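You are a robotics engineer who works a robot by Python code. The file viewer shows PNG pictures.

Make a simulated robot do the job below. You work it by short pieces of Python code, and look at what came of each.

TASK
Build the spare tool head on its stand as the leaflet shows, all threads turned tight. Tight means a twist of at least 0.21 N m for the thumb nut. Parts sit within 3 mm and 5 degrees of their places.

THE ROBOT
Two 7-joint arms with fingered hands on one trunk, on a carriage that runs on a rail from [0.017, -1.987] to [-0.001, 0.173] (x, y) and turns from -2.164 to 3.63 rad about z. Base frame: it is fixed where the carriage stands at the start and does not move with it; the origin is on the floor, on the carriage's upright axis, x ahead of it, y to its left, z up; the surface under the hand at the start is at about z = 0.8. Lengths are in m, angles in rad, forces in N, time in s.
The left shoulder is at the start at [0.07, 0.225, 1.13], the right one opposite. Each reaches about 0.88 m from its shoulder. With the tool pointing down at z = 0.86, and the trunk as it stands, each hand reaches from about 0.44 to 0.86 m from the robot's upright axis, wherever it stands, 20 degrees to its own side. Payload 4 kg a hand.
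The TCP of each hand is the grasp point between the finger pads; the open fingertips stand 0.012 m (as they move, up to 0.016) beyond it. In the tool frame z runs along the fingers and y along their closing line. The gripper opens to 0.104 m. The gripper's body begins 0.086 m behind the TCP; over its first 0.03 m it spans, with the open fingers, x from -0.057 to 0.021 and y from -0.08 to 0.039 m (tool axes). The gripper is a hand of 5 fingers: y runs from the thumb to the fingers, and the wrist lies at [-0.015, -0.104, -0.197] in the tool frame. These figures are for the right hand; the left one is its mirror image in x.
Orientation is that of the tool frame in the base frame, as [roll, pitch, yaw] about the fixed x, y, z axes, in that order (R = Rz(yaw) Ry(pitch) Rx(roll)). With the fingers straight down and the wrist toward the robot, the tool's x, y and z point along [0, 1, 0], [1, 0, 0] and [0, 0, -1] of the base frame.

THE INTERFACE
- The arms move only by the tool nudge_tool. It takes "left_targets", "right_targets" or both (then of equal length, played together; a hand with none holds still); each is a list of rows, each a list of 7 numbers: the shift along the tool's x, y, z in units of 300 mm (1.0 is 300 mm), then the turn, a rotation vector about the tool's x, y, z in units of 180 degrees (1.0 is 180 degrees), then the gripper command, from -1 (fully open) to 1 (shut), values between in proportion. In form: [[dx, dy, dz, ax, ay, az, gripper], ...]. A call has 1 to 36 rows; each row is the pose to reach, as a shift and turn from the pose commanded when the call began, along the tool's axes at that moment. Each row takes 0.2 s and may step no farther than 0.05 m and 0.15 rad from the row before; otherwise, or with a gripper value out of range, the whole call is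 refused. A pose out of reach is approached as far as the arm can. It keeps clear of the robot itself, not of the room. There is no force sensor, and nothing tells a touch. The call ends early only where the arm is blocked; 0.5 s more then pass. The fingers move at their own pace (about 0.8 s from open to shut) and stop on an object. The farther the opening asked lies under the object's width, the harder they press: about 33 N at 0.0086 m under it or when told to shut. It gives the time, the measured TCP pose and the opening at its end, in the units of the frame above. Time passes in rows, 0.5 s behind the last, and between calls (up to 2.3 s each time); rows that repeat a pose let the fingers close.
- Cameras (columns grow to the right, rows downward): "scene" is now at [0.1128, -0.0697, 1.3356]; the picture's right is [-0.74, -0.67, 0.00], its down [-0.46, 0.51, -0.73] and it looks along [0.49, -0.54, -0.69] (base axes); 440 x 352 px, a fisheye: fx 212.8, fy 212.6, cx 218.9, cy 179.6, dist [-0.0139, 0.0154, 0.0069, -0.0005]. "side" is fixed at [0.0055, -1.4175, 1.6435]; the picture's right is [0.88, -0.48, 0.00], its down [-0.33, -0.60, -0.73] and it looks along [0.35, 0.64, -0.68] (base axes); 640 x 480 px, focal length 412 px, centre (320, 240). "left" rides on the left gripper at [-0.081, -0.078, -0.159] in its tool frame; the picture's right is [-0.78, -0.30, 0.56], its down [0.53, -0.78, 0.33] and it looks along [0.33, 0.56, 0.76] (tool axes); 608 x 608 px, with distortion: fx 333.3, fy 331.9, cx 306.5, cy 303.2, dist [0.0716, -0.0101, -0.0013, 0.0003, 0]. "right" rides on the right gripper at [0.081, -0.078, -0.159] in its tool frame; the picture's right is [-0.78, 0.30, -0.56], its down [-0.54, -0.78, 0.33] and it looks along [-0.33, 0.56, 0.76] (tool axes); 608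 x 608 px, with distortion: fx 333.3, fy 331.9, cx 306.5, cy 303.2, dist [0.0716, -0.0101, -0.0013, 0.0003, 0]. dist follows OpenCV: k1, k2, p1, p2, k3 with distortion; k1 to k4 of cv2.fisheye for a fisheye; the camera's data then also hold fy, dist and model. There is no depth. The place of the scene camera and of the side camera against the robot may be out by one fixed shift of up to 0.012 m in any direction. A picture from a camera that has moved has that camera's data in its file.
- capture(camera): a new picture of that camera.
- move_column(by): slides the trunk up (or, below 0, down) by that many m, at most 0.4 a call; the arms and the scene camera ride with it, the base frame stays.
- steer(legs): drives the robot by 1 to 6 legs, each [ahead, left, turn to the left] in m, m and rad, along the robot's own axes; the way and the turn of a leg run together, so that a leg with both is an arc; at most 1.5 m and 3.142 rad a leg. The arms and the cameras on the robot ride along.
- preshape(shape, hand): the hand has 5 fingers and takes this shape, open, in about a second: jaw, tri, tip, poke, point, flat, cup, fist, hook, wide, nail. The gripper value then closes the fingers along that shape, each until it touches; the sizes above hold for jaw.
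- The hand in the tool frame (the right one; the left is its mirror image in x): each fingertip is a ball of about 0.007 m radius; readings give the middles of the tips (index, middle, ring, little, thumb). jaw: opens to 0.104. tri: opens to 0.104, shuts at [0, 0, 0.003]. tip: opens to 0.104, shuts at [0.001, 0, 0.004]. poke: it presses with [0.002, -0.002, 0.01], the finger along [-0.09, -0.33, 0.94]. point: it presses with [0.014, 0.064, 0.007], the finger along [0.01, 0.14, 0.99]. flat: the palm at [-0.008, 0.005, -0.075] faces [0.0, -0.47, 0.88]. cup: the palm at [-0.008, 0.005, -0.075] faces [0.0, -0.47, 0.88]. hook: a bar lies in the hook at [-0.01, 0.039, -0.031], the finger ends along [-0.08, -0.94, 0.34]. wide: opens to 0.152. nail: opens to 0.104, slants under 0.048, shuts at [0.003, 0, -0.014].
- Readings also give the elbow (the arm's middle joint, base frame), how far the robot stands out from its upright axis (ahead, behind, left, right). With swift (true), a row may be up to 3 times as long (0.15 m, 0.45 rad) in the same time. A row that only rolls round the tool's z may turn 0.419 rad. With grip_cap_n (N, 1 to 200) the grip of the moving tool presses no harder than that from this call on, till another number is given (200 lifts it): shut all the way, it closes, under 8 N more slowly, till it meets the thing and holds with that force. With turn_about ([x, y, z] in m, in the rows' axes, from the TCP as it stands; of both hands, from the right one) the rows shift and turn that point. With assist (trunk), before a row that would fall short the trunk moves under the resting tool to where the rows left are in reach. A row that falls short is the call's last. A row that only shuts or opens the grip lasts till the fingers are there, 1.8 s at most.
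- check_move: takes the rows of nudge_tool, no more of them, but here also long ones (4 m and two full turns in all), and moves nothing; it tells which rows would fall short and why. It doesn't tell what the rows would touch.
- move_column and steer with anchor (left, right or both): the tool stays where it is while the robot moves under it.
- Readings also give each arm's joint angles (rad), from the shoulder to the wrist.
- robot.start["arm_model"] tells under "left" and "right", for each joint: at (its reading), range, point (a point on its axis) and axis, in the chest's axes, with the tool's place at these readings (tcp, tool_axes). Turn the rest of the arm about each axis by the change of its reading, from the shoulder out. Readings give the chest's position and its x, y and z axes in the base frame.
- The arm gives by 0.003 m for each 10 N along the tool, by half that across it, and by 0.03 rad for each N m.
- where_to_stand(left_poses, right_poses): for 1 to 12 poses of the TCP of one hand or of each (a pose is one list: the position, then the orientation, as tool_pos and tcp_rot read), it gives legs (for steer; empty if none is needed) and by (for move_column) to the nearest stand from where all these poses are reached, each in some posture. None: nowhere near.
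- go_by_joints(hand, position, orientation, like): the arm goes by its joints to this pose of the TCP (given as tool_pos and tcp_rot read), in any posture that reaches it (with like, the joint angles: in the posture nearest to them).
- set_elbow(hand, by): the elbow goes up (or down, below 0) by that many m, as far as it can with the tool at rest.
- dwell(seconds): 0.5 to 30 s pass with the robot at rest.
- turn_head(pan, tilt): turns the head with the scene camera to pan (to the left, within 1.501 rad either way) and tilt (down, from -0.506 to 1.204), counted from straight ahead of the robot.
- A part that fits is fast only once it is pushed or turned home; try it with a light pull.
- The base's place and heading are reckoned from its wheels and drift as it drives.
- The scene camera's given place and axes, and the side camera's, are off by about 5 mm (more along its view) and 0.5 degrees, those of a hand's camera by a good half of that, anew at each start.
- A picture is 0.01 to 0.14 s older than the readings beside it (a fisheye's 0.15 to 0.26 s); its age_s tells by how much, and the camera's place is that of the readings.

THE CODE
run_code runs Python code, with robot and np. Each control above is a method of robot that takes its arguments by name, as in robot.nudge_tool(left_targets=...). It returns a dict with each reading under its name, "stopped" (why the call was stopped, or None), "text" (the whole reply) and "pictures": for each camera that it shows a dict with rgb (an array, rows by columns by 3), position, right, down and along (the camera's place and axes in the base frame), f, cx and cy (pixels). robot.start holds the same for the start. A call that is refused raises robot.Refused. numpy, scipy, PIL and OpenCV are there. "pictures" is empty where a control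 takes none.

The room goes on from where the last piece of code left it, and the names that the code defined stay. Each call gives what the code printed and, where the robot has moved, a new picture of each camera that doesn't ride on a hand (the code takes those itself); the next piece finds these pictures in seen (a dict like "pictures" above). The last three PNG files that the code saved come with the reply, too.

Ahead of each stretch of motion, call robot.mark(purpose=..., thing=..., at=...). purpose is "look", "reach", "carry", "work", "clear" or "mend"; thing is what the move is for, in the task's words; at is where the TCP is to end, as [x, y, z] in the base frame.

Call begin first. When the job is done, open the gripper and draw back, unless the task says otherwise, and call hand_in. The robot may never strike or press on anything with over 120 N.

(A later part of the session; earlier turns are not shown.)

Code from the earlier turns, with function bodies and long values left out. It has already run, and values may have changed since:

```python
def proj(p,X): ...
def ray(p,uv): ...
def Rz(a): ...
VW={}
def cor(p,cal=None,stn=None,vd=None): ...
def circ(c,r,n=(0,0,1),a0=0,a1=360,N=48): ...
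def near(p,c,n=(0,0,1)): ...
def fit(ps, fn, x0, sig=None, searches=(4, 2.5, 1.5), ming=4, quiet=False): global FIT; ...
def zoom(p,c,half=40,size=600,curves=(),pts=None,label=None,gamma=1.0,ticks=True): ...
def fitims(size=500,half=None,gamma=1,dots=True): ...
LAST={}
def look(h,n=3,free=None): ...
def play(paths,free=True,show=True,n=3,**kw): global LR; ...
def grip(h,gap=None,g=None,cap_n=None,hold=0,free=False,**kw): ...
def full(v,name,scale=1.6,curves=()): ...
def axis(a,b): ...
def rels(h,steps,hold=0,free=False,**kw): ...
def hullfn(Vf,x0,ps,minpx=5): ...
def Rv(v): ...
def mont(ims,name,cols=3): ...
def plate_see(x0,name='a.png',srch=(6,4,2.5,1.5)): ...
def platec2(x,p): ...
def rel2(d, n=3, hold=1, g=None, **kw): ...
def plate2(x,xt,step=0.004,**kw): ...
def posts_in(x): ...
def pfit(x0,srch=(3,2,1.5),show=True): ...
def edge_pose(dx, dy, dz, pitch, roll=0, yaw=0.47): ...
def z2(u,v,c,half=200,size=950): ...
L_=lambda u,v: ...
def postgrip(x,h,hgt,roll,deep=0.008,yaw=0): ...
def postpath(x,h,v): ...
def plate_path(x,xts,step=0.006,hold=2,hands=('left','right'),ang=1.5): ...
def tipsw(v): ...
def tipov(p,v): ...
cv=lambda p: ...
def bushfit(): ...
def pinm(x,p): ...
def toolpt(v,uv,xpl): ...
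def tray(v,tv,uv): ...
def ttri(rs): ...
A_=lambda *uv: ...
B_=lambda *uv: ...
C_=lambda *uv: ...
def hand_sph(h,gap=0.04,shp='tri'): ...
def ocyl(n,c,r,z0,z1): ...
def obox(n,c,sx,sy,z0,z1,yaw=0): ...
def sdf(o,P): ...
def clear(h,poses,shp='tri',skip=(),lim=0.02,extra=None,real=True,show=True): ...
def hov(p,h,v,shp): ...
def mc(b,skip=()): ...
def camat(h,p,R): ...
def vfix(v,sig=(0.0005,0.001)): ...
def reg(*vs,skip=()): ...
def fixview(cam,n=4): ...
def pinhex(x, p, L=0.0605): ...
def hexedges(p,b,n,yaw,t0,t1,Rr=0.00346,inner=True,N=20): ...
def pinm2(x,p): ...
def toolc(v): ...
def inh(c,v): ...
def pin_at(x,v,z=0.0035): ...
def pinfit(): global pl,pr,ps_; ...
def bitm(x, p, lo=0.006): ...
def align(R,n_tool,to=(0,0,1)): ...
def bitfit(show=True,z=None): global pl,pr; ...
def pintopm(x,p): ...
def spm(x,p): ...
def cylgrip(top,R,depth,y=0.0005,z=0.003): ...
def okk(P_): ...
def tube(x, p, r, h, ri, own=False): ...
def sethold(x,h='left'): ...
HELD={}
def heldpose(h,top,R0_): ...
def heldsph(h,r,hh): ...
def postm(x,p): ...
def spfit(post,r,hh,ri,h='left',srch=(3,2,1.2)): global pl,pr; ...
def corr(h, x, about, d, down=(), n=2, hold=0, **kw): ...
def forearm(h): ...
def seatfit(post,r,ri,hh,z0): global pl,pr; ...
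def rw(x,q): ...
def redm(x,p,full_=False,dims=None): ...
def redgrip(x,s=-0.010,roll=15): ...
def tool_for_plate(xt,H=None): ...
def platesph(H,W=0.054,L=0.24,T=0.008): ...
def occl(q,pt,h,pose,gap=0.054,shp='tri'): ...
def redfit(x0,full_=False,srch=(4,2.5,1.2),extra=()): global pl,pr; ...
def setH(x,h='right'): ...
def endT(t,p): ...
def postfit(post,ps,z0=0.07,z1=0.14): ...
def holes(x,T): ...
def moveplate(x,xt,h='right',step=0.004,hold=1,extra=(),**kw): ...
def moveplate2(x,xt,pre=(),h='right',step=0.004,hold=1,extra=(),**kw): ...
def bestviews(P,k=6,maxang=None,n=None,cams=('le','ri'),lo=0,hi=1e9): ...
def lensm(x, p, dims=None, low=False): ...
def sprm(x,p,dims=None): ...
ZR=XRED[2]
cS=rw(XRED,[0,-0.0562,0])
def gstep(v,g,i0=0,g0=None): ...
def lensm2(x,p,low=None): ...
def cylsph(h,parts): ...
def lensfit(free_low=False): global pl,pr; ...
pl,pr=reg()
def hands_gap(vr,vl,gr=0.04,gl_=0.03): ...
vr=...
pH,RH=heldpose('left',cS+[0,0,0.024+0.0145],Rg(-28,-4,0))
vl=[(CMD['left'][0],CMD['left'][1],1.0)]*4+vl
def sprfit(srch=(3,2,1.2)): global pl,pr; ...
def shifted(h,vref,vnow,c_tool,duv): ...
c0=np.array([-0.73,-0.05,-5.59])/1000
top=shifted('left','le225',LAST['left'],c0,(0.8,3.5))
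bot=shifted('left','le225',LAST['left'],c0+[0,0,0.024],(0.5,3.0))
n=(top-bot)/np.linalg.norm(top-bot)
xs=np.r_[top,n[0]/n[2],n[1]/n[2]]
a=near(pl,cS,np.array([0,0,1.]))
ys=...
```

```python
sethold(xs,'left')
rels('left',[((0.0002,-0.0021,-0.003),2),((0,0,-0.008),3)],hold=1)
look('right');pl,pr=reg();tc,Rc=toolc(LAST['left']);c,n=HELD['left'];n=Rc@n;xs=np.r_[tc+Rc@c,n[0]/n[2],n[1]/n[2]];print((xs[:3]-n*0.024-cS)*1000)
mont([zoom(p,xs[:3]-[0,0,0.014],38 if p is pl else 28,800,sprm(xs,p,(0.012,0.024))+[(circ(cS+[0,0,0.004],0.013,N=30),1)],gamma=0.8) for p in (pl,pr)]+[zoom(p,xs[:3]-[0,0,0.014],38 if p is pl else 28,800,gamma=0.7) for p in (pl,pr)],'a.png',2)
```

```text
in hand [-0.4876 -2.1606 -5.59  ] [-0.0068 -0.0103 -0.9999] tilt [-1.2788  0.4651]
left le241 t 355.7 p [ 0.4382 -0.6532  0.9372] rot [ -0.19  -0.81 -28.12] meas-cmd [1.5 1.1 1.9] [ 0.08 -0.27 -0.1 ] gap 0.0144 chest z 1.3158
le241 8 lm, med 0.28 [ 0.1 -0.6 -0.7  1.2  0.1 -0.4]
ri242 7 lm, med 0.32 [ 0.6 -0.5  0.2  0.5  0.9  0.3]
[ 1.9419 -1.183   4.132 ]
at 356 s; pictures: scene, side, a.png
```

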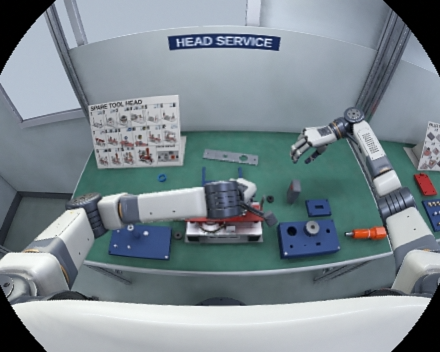

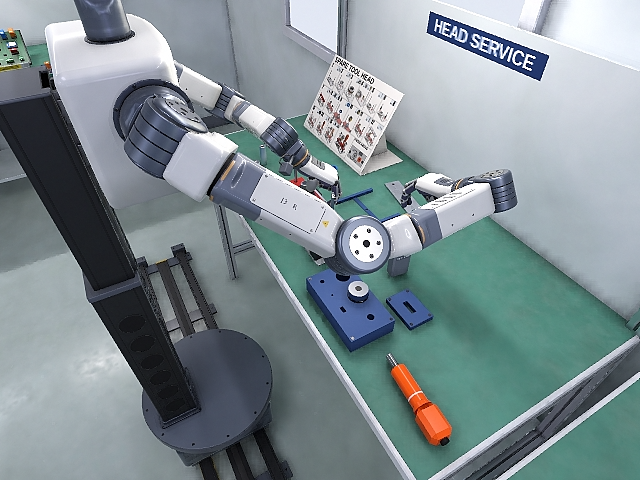

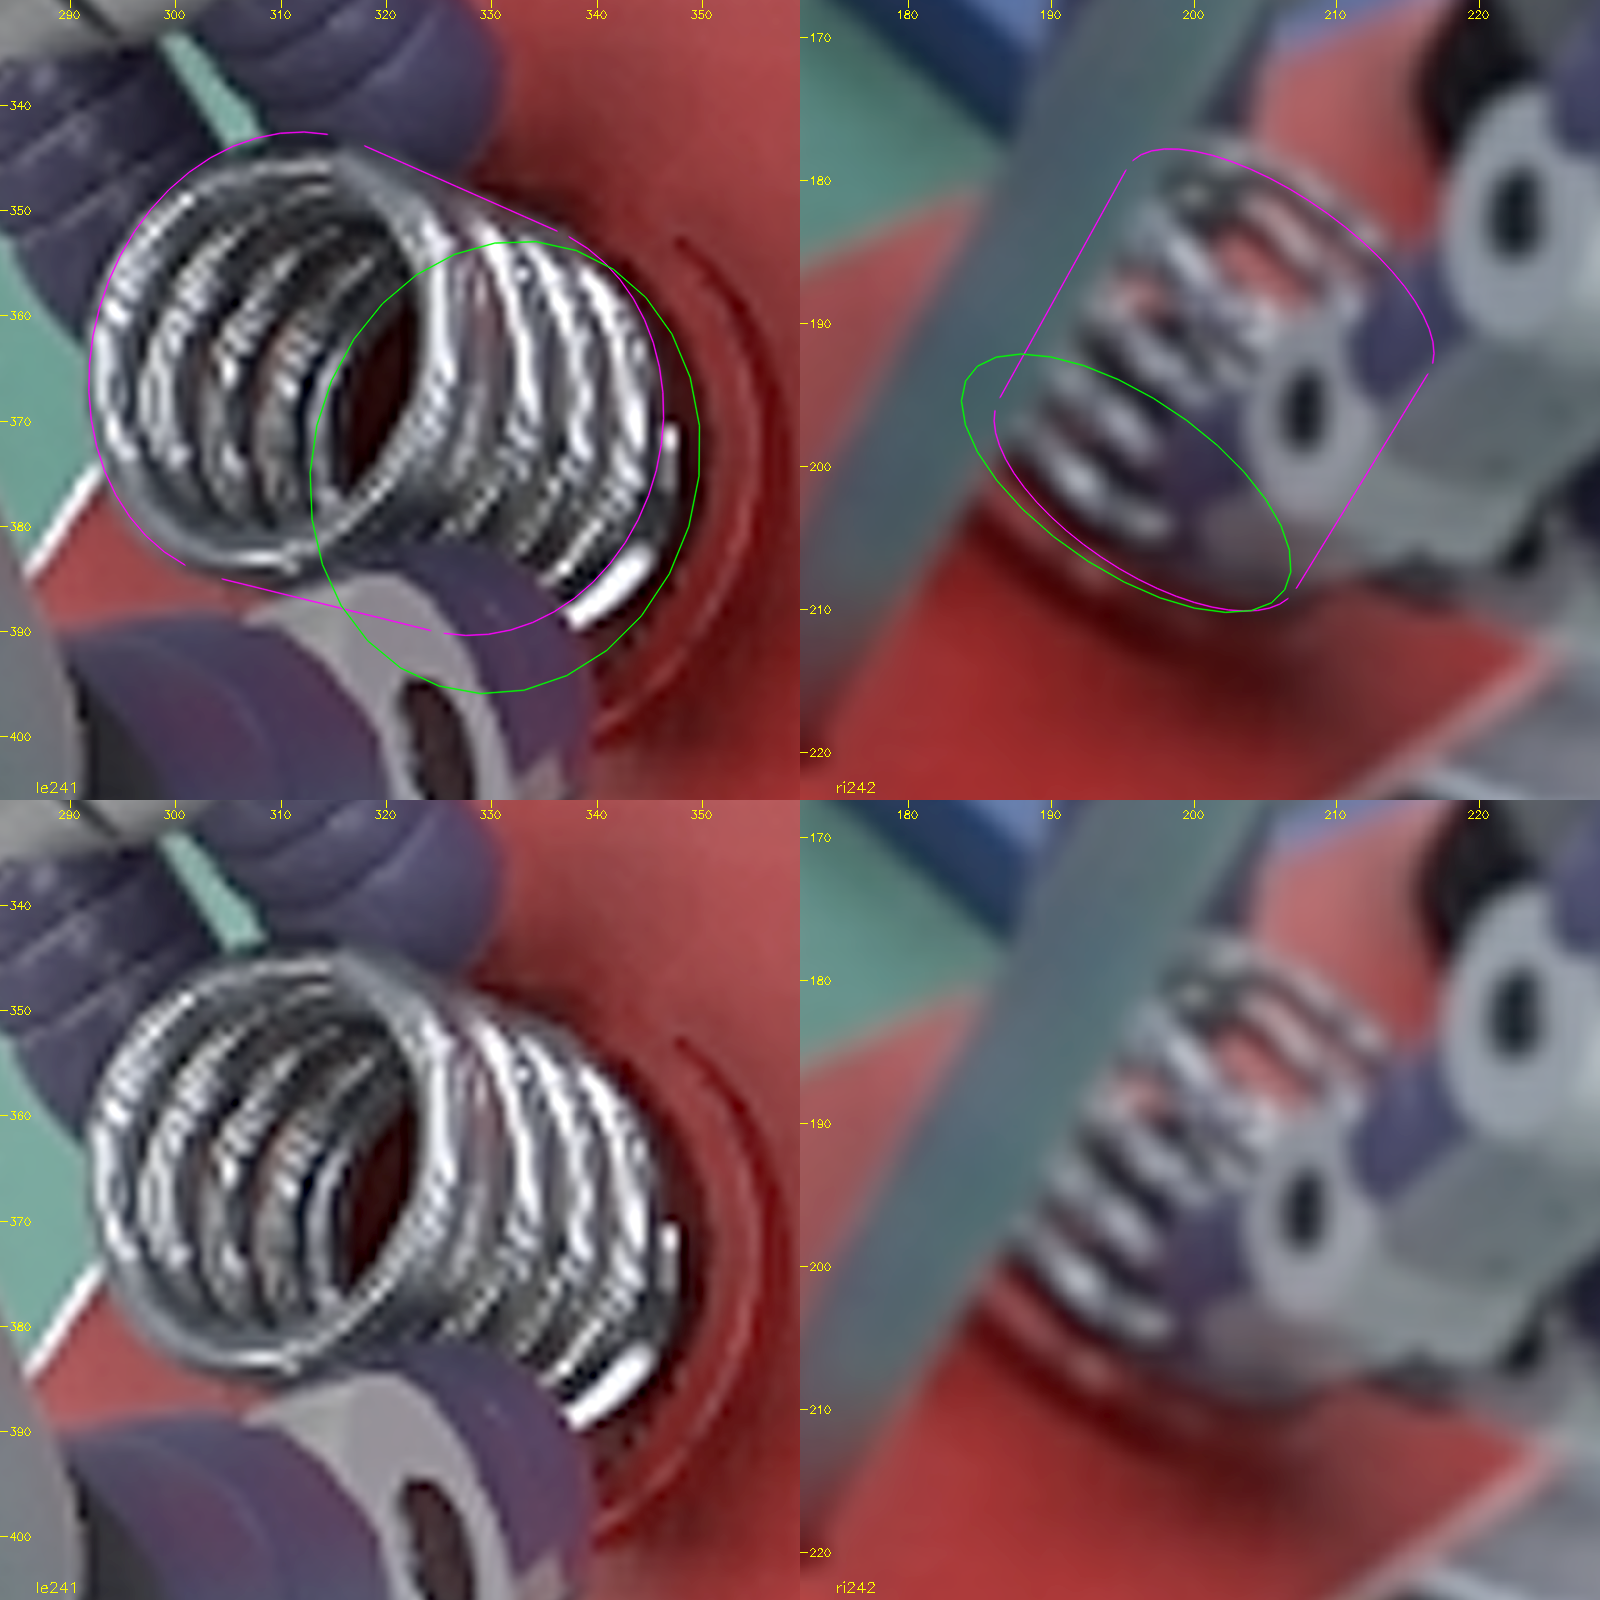

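```python
rels('left',[((-0.0018,0.0008,0.0),1),((0,0,0),1),((0,0,-0.0045),3)],hold=1)
look('right');pl,pr=reg();tc,Rc=toolc(LAST['left']);c,n=HELD['left'];n=Rc@n;xs=np.r_[tc+Rc@c,n[0]/n[2],n[1]/n[2]];print((xs[:3]-n*0.024-cS)*1000)
mont([zoom(p,xs[:3]-[0,0,0.014],38 if p is pl else 28,800,sprm(xs,p,(0.012,0.024))+[(circ(cS+[0,0,0.004],0.013,N=30),1)],gamma=0.8) for p in (pl,pr)]+[zoom(p,xs[:3]-[0,0,0.014],38 if p is pl else 28,800,gamma=0.7) for p in (pl,pr)],'a.png',2)
```

```text
left le243 t 357.0 p [ 0.4351 -0.6523  0.9341] rot [ -0.13  -0.82 -28.22] meas-cmd [0.2 1.2 3.3] [ 0.12 -0.31 -0.2 ] gap 0.0146 chest z 1.3158
le243 9 lm, med 0.26 [ 0.5 -1.1  0.3 -0.3 -0.4 -0.8]
ri244 7 lm, med 0.35 [ 0.7 -0.5  0.2  0.6  0.9  0.2]
[-0.6765 -0.5175  0.3027]
at 357 s; pictures: scene, side, a.png
```

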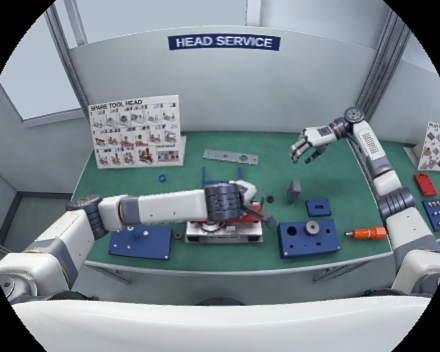

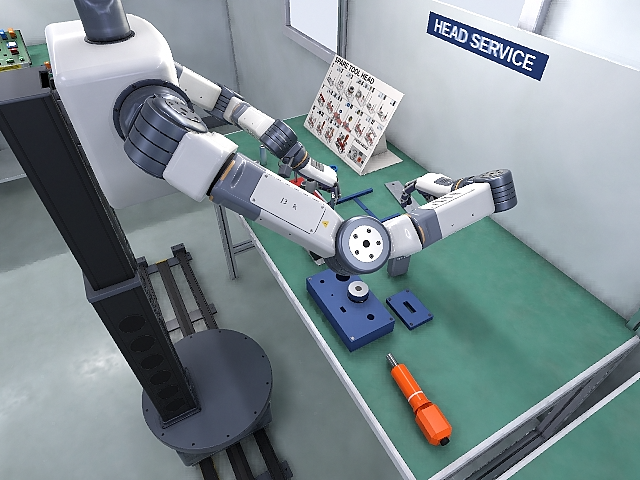

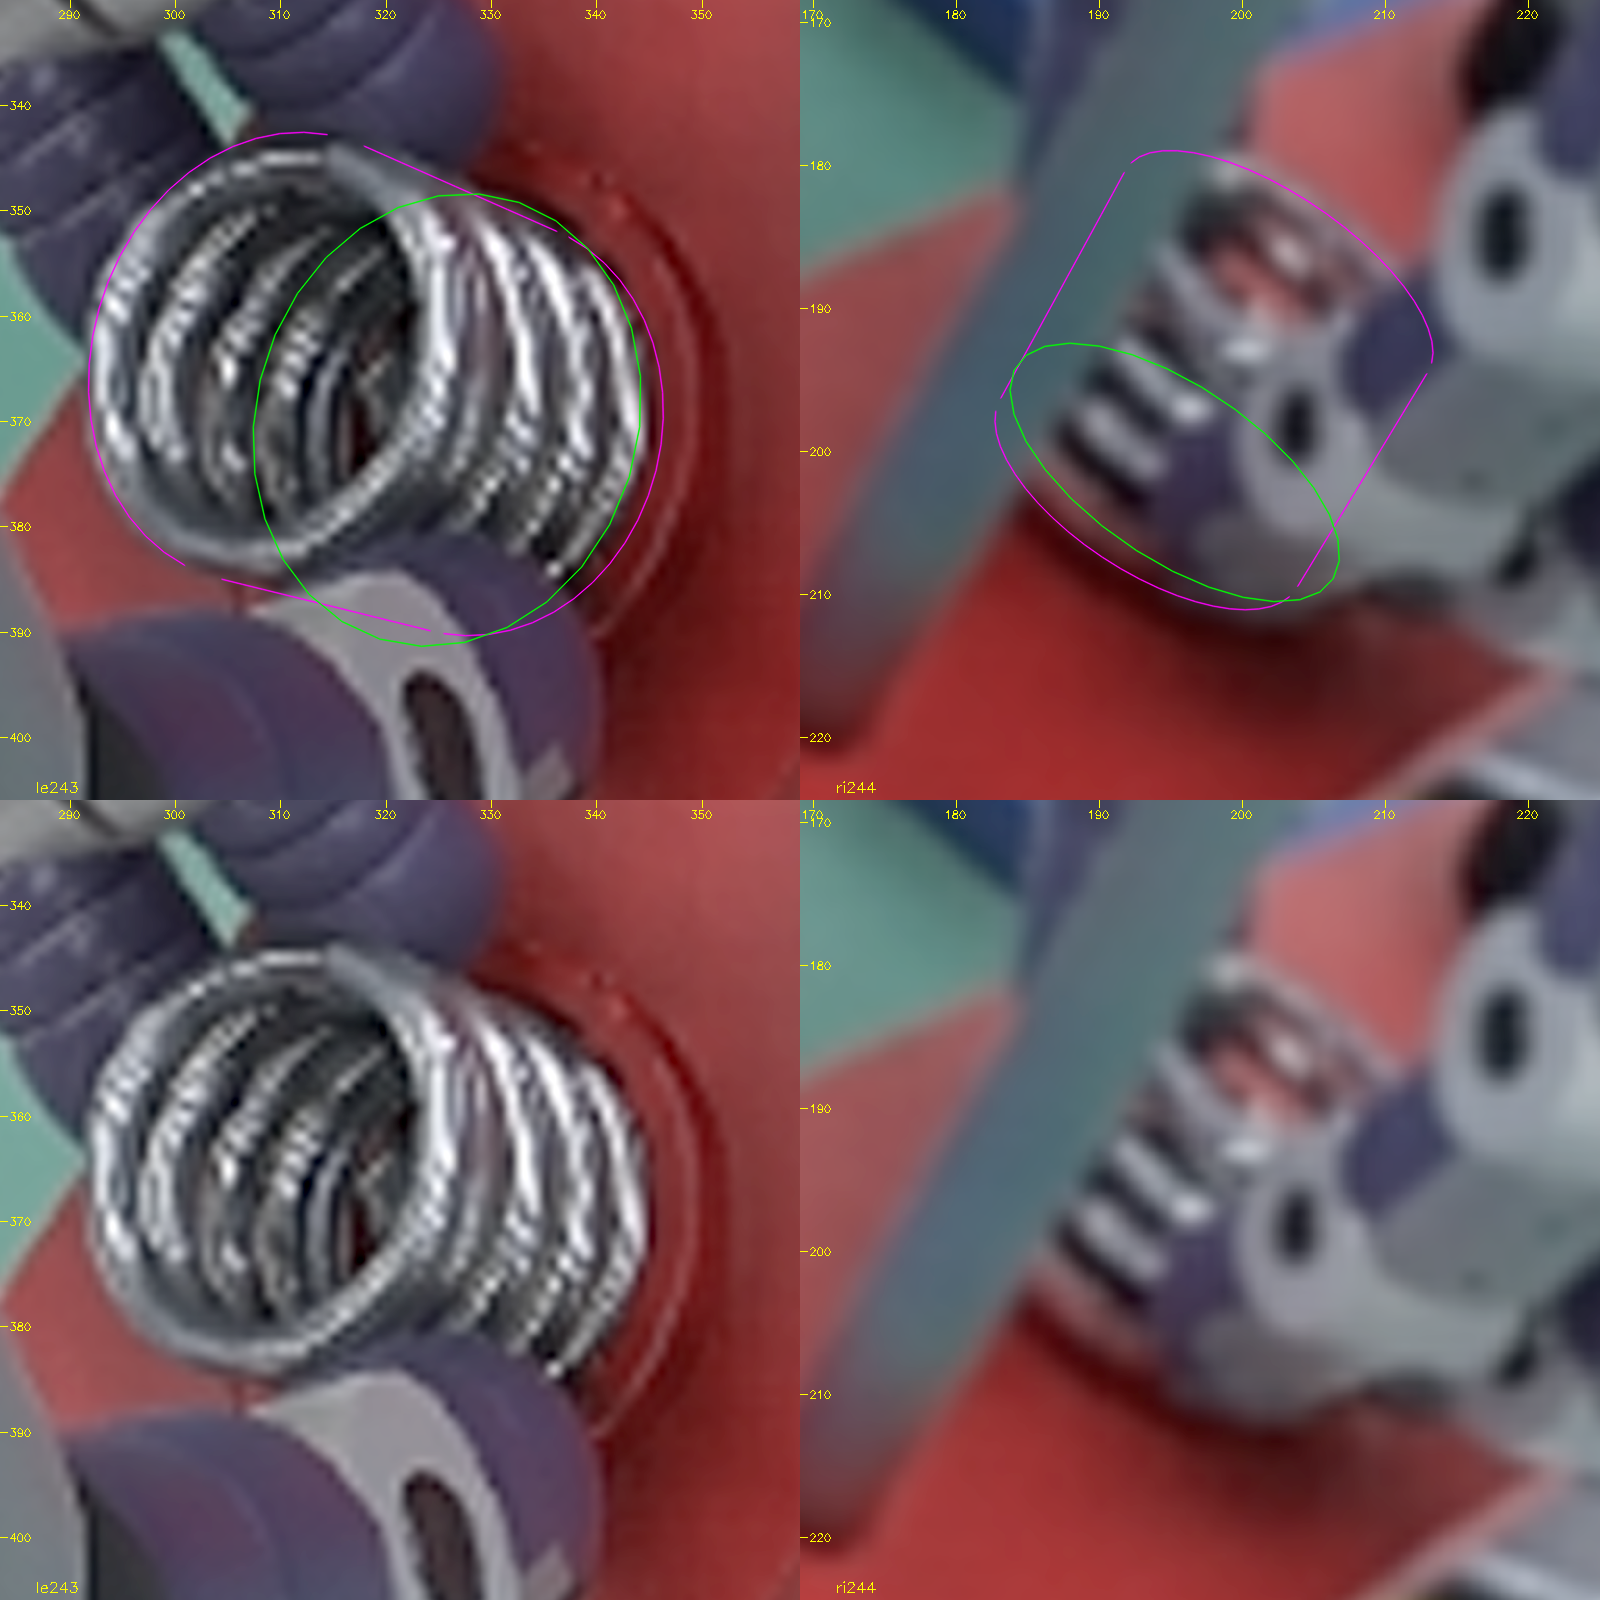

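```python
robot.mark(purpose="clear",thing="spring",at=[0.45,-0.63,1.03])
grip('left',0.040)
look('right');pl,pr=reg()
mont([zoom(p,cS+[0,0,0.012],38 if p is pl else 28,700,sprm(np.r_[cS+[0,0,0.024],0,0],p,(0.012,0.024)),gamma=0.8) for p in (pl,pr)],'a.png',2)
ocyl('spring',cS,0.012,ZR,ZR+0.024)
BL=np.array([0.6469,-0.3406,0.805]);vs=bestviews(BL,12,lo=100);print(vs)
mont([zoom(cor(v),BL,0.03*333/np.linalg.norm(BL-cor(v)['position']),450) for v in vs],'b.png',4)
CU=np.array([0.4707,-0.4265,0.825]);vs=bestviews(CU,16);print(vs)
mont([zoom(cor(v),CU,0.045*333/np.linalg.norm(CU-cor(v)['position']),450,gamma=0.8) for v in vs],'c.png',4)
```

```text
left le245 t 358.6 p [ 0.4354 -0.6537  0.9328] rot [ -0.28  -0.82 -28.18] meas-cmd [ 0.5 -0.2  2. ] [-0.   -0.25 -0.16] gap 0.0399 chest z 1.3158
 tips [[-0.0084, 0.0282, 0.0038], [0.0085, 0.0273, 0.0042], [0.0248, -0.005, -0.0586], [0.0357, -0.0071, -0.0619], [-0.0001, -0.0278, 0.0032]]
le245 9 lm, med 0.19 [ 0.1 -0.2  0.3 -1.5 -0.5  0.8]
ri246 8 lm, med 0.29 [ 0.9 -0.4  0.1  0.8  0.9  0. ]
['le172', 'le175', 'le138', 'le188', 'le237', 'ri199', 'le194', 'le126', 'ri236', 'le112', 'le114', 'ri218']
['ri35', 'ri199', 'le194', 'ri49', 'le175', 'le22', 'ri236', 'ri56', 'ri218', 'le124', 'ri37', 'ri30', 'ri230', 'le26', 'le112', 'le138']
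at 359 s; pictures: scene, side, a.png, b.png, c.png
```

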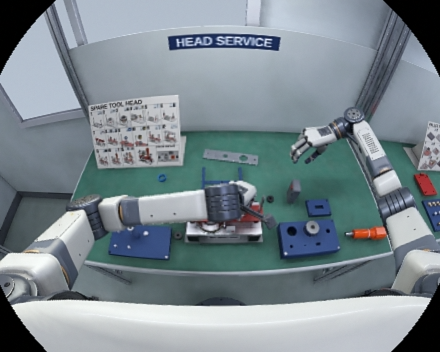

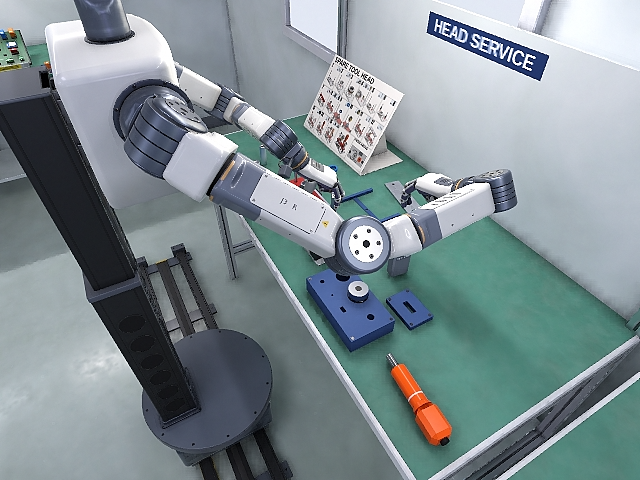

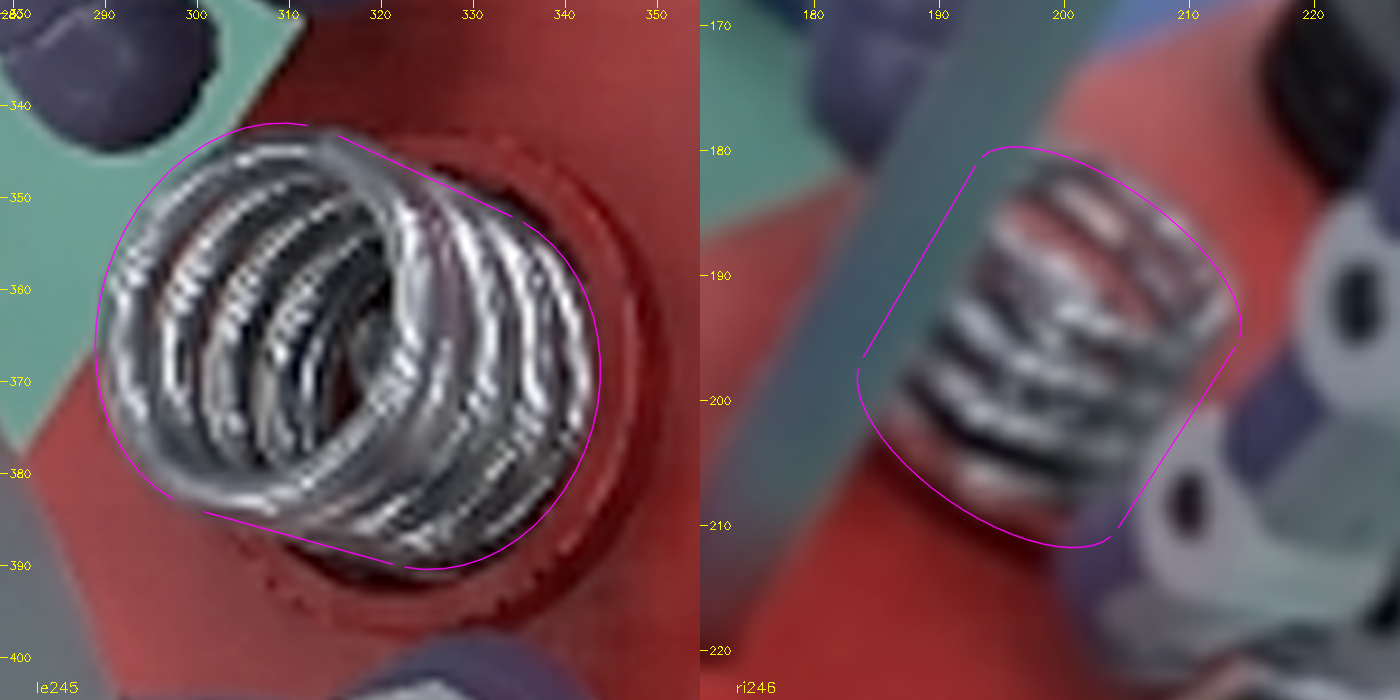

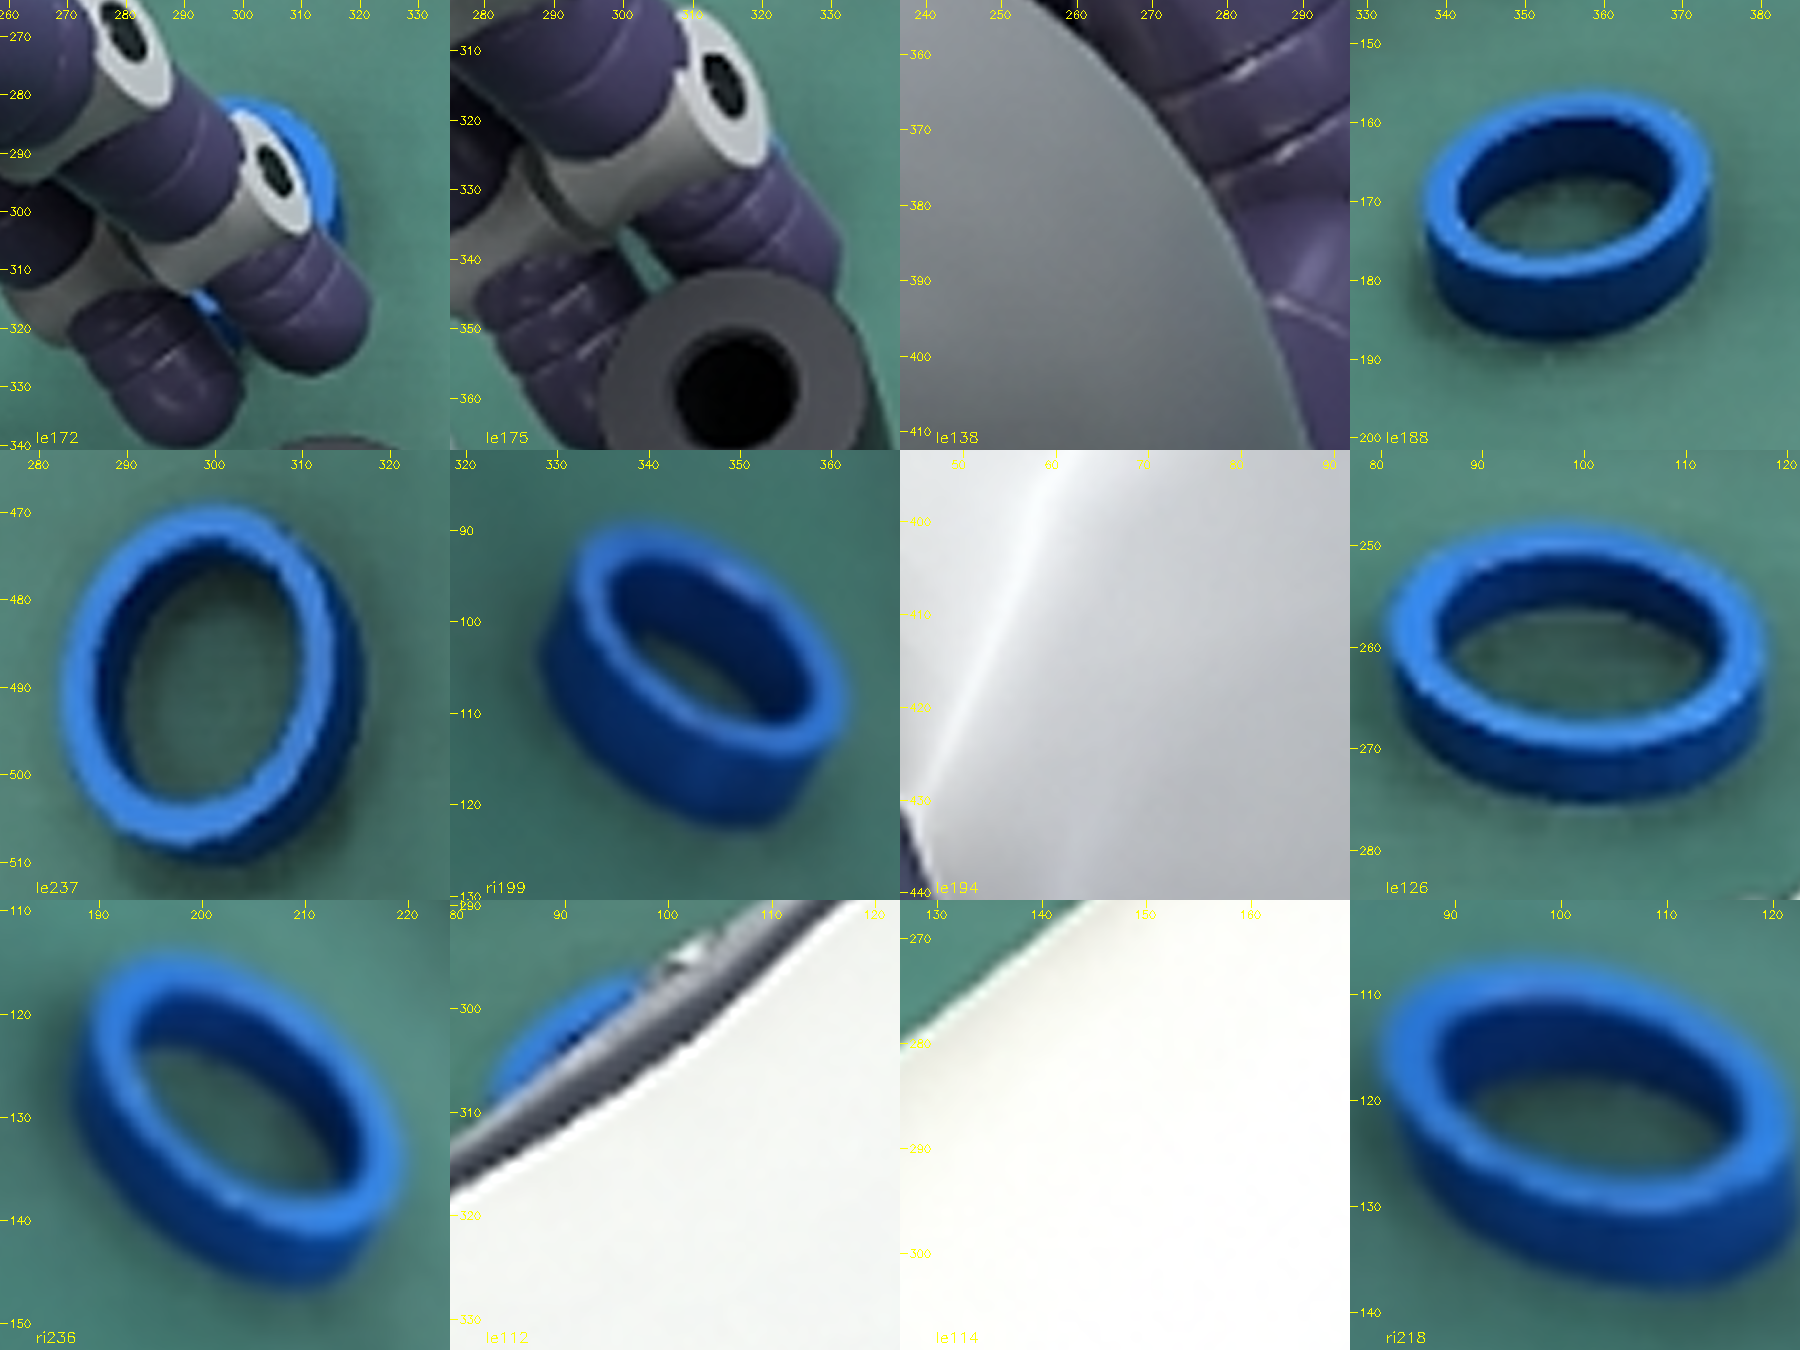

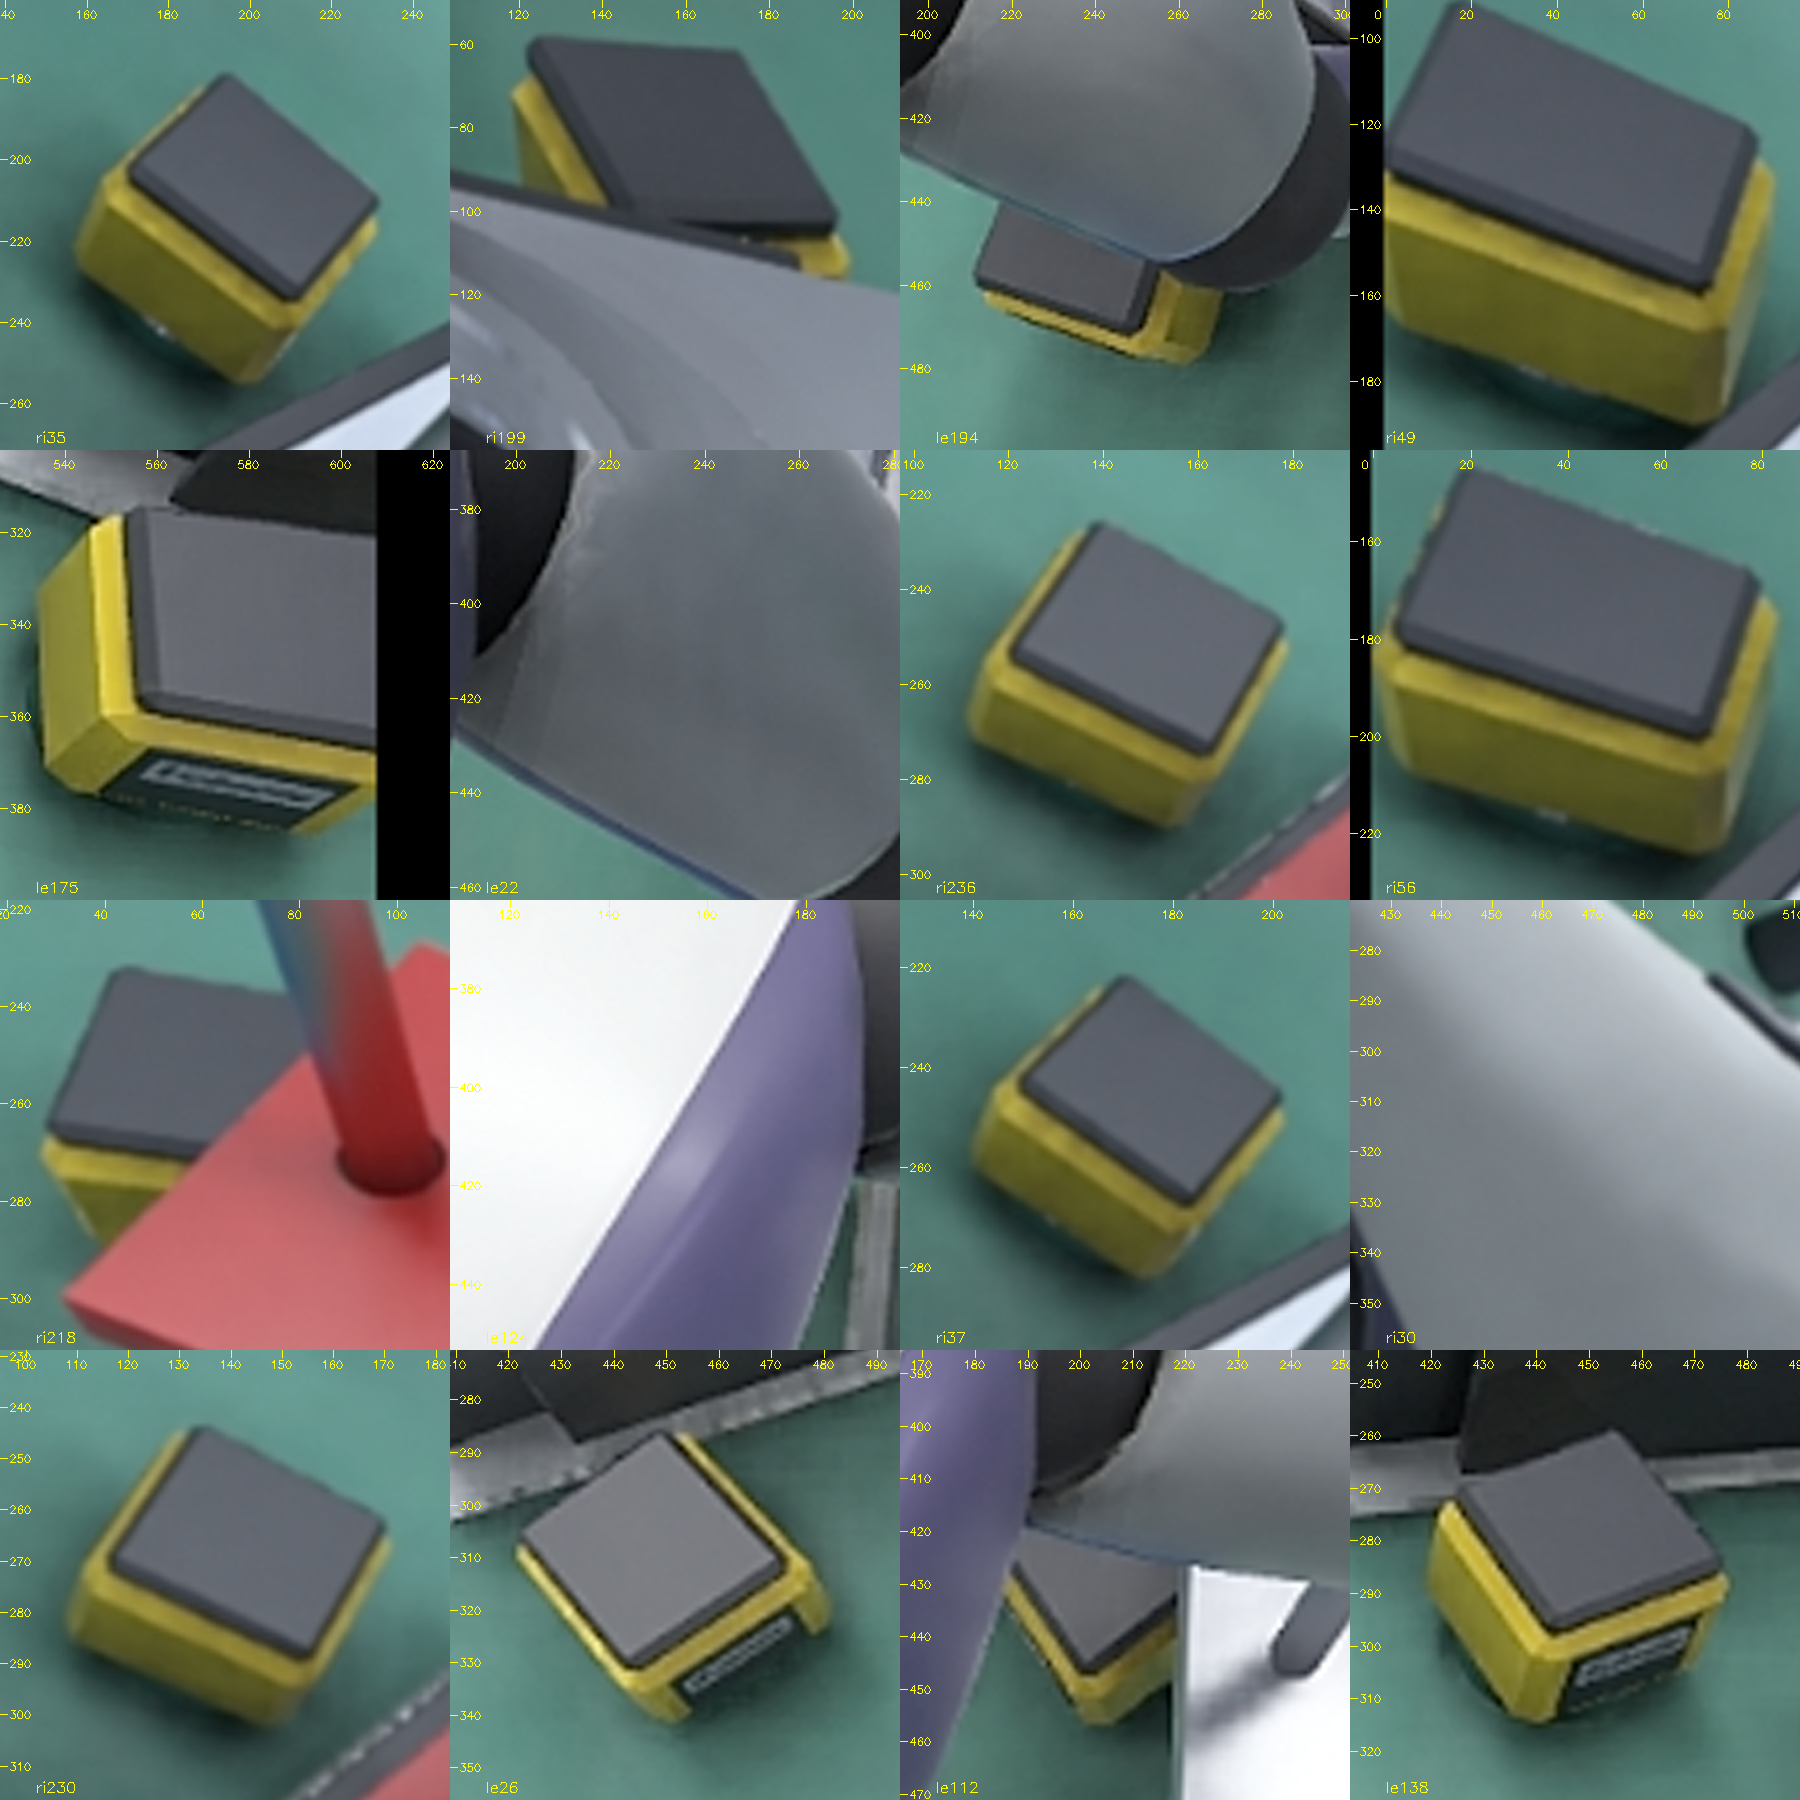

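```python
def bluem(x,p,dims=None):
    r,ri,h=dims if dims is not None else x[5:8];c=x[:3];n=axis(x[3],x[4]);a=near(p,c,n)
    return [circ(c,r,n,N=36),circ(c,ri,n,N=30),circ(c-n*h,r,n,a0=a-75,a1=a+75,N=18),circ(c-n*h,ri,n,a0=a+135,a1=a+225,N=10)]
ps=[cor(v) for v in ['le188','le237','ri199','le126','ri236','ri218']]
xb=fit(ps,bluem,[0.6469,-0.3406,0.809,0,0,0.0165,0.013,0.01],[.002,.002,.002,0,0,.002,.002,.002],searches=(3,2,1.2));mont(fitims(500),'a.png',3)
def cubeR(x): return Rv([x[3],x[4],0])@Rz(np.degrees(x[5]))
def cubeV(x,d):
    # local: -x is the label face ; top centre origin
    wt,lt,ht,w,l,h,c=d;V=[]
    for sx in(-1,1):
        for sy in(-1,1):
            V+=[[sx*(wt/2-0.0012),sy*(lt/2-0.0012),0],[sx*wt/2,sy*lt/2,-0.0012],[sx*wt/2,sy*lt/2,-ht]]
            for z,k in ((-ht,c),(-ht-c,0),(-ht-h+c,0),(-ht-h,c)):
                V+=[[sx*(w/2-k),sy*(l/2-c),z],[sx*(w/2-c),sy*(l/2-k),z]] if k==0 else [[sx*(w/2-c),sy*(l/2-c),z]]
    return x[:3]+np.array(V)@cubeR(x).T
vs=['ri35','ri236','ri37','ri230','le26','le138','le237','le221','ri56']
ps=[cor(v) for v in vs]
x0=np.array([0.4707,-0.4265,0.844,0,0,np.radians(-110),0.033,0.033,0.004,0.038,0.038,0.029,0.003])
mont([zoom(p,x0[:3]-[0,0,0.018],0.04*333/np.linalg.norm(x0[:3]-p['position']),500,hullfn(lambda x:cubeV(x,x[6:]),x0,ps)(x0,p)) for p in ps],'b.png',3)
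```

```text
fit [ 0.6468 -0.3408  0.8088  0.      0.      0.0149  0.0148  0.0087] sd [0.12 0.12 0.14 0.   0.   0.09 0.11 0.18] inl 337/564 med 0.31
at 359 s; pictures: a.png, b.png
```

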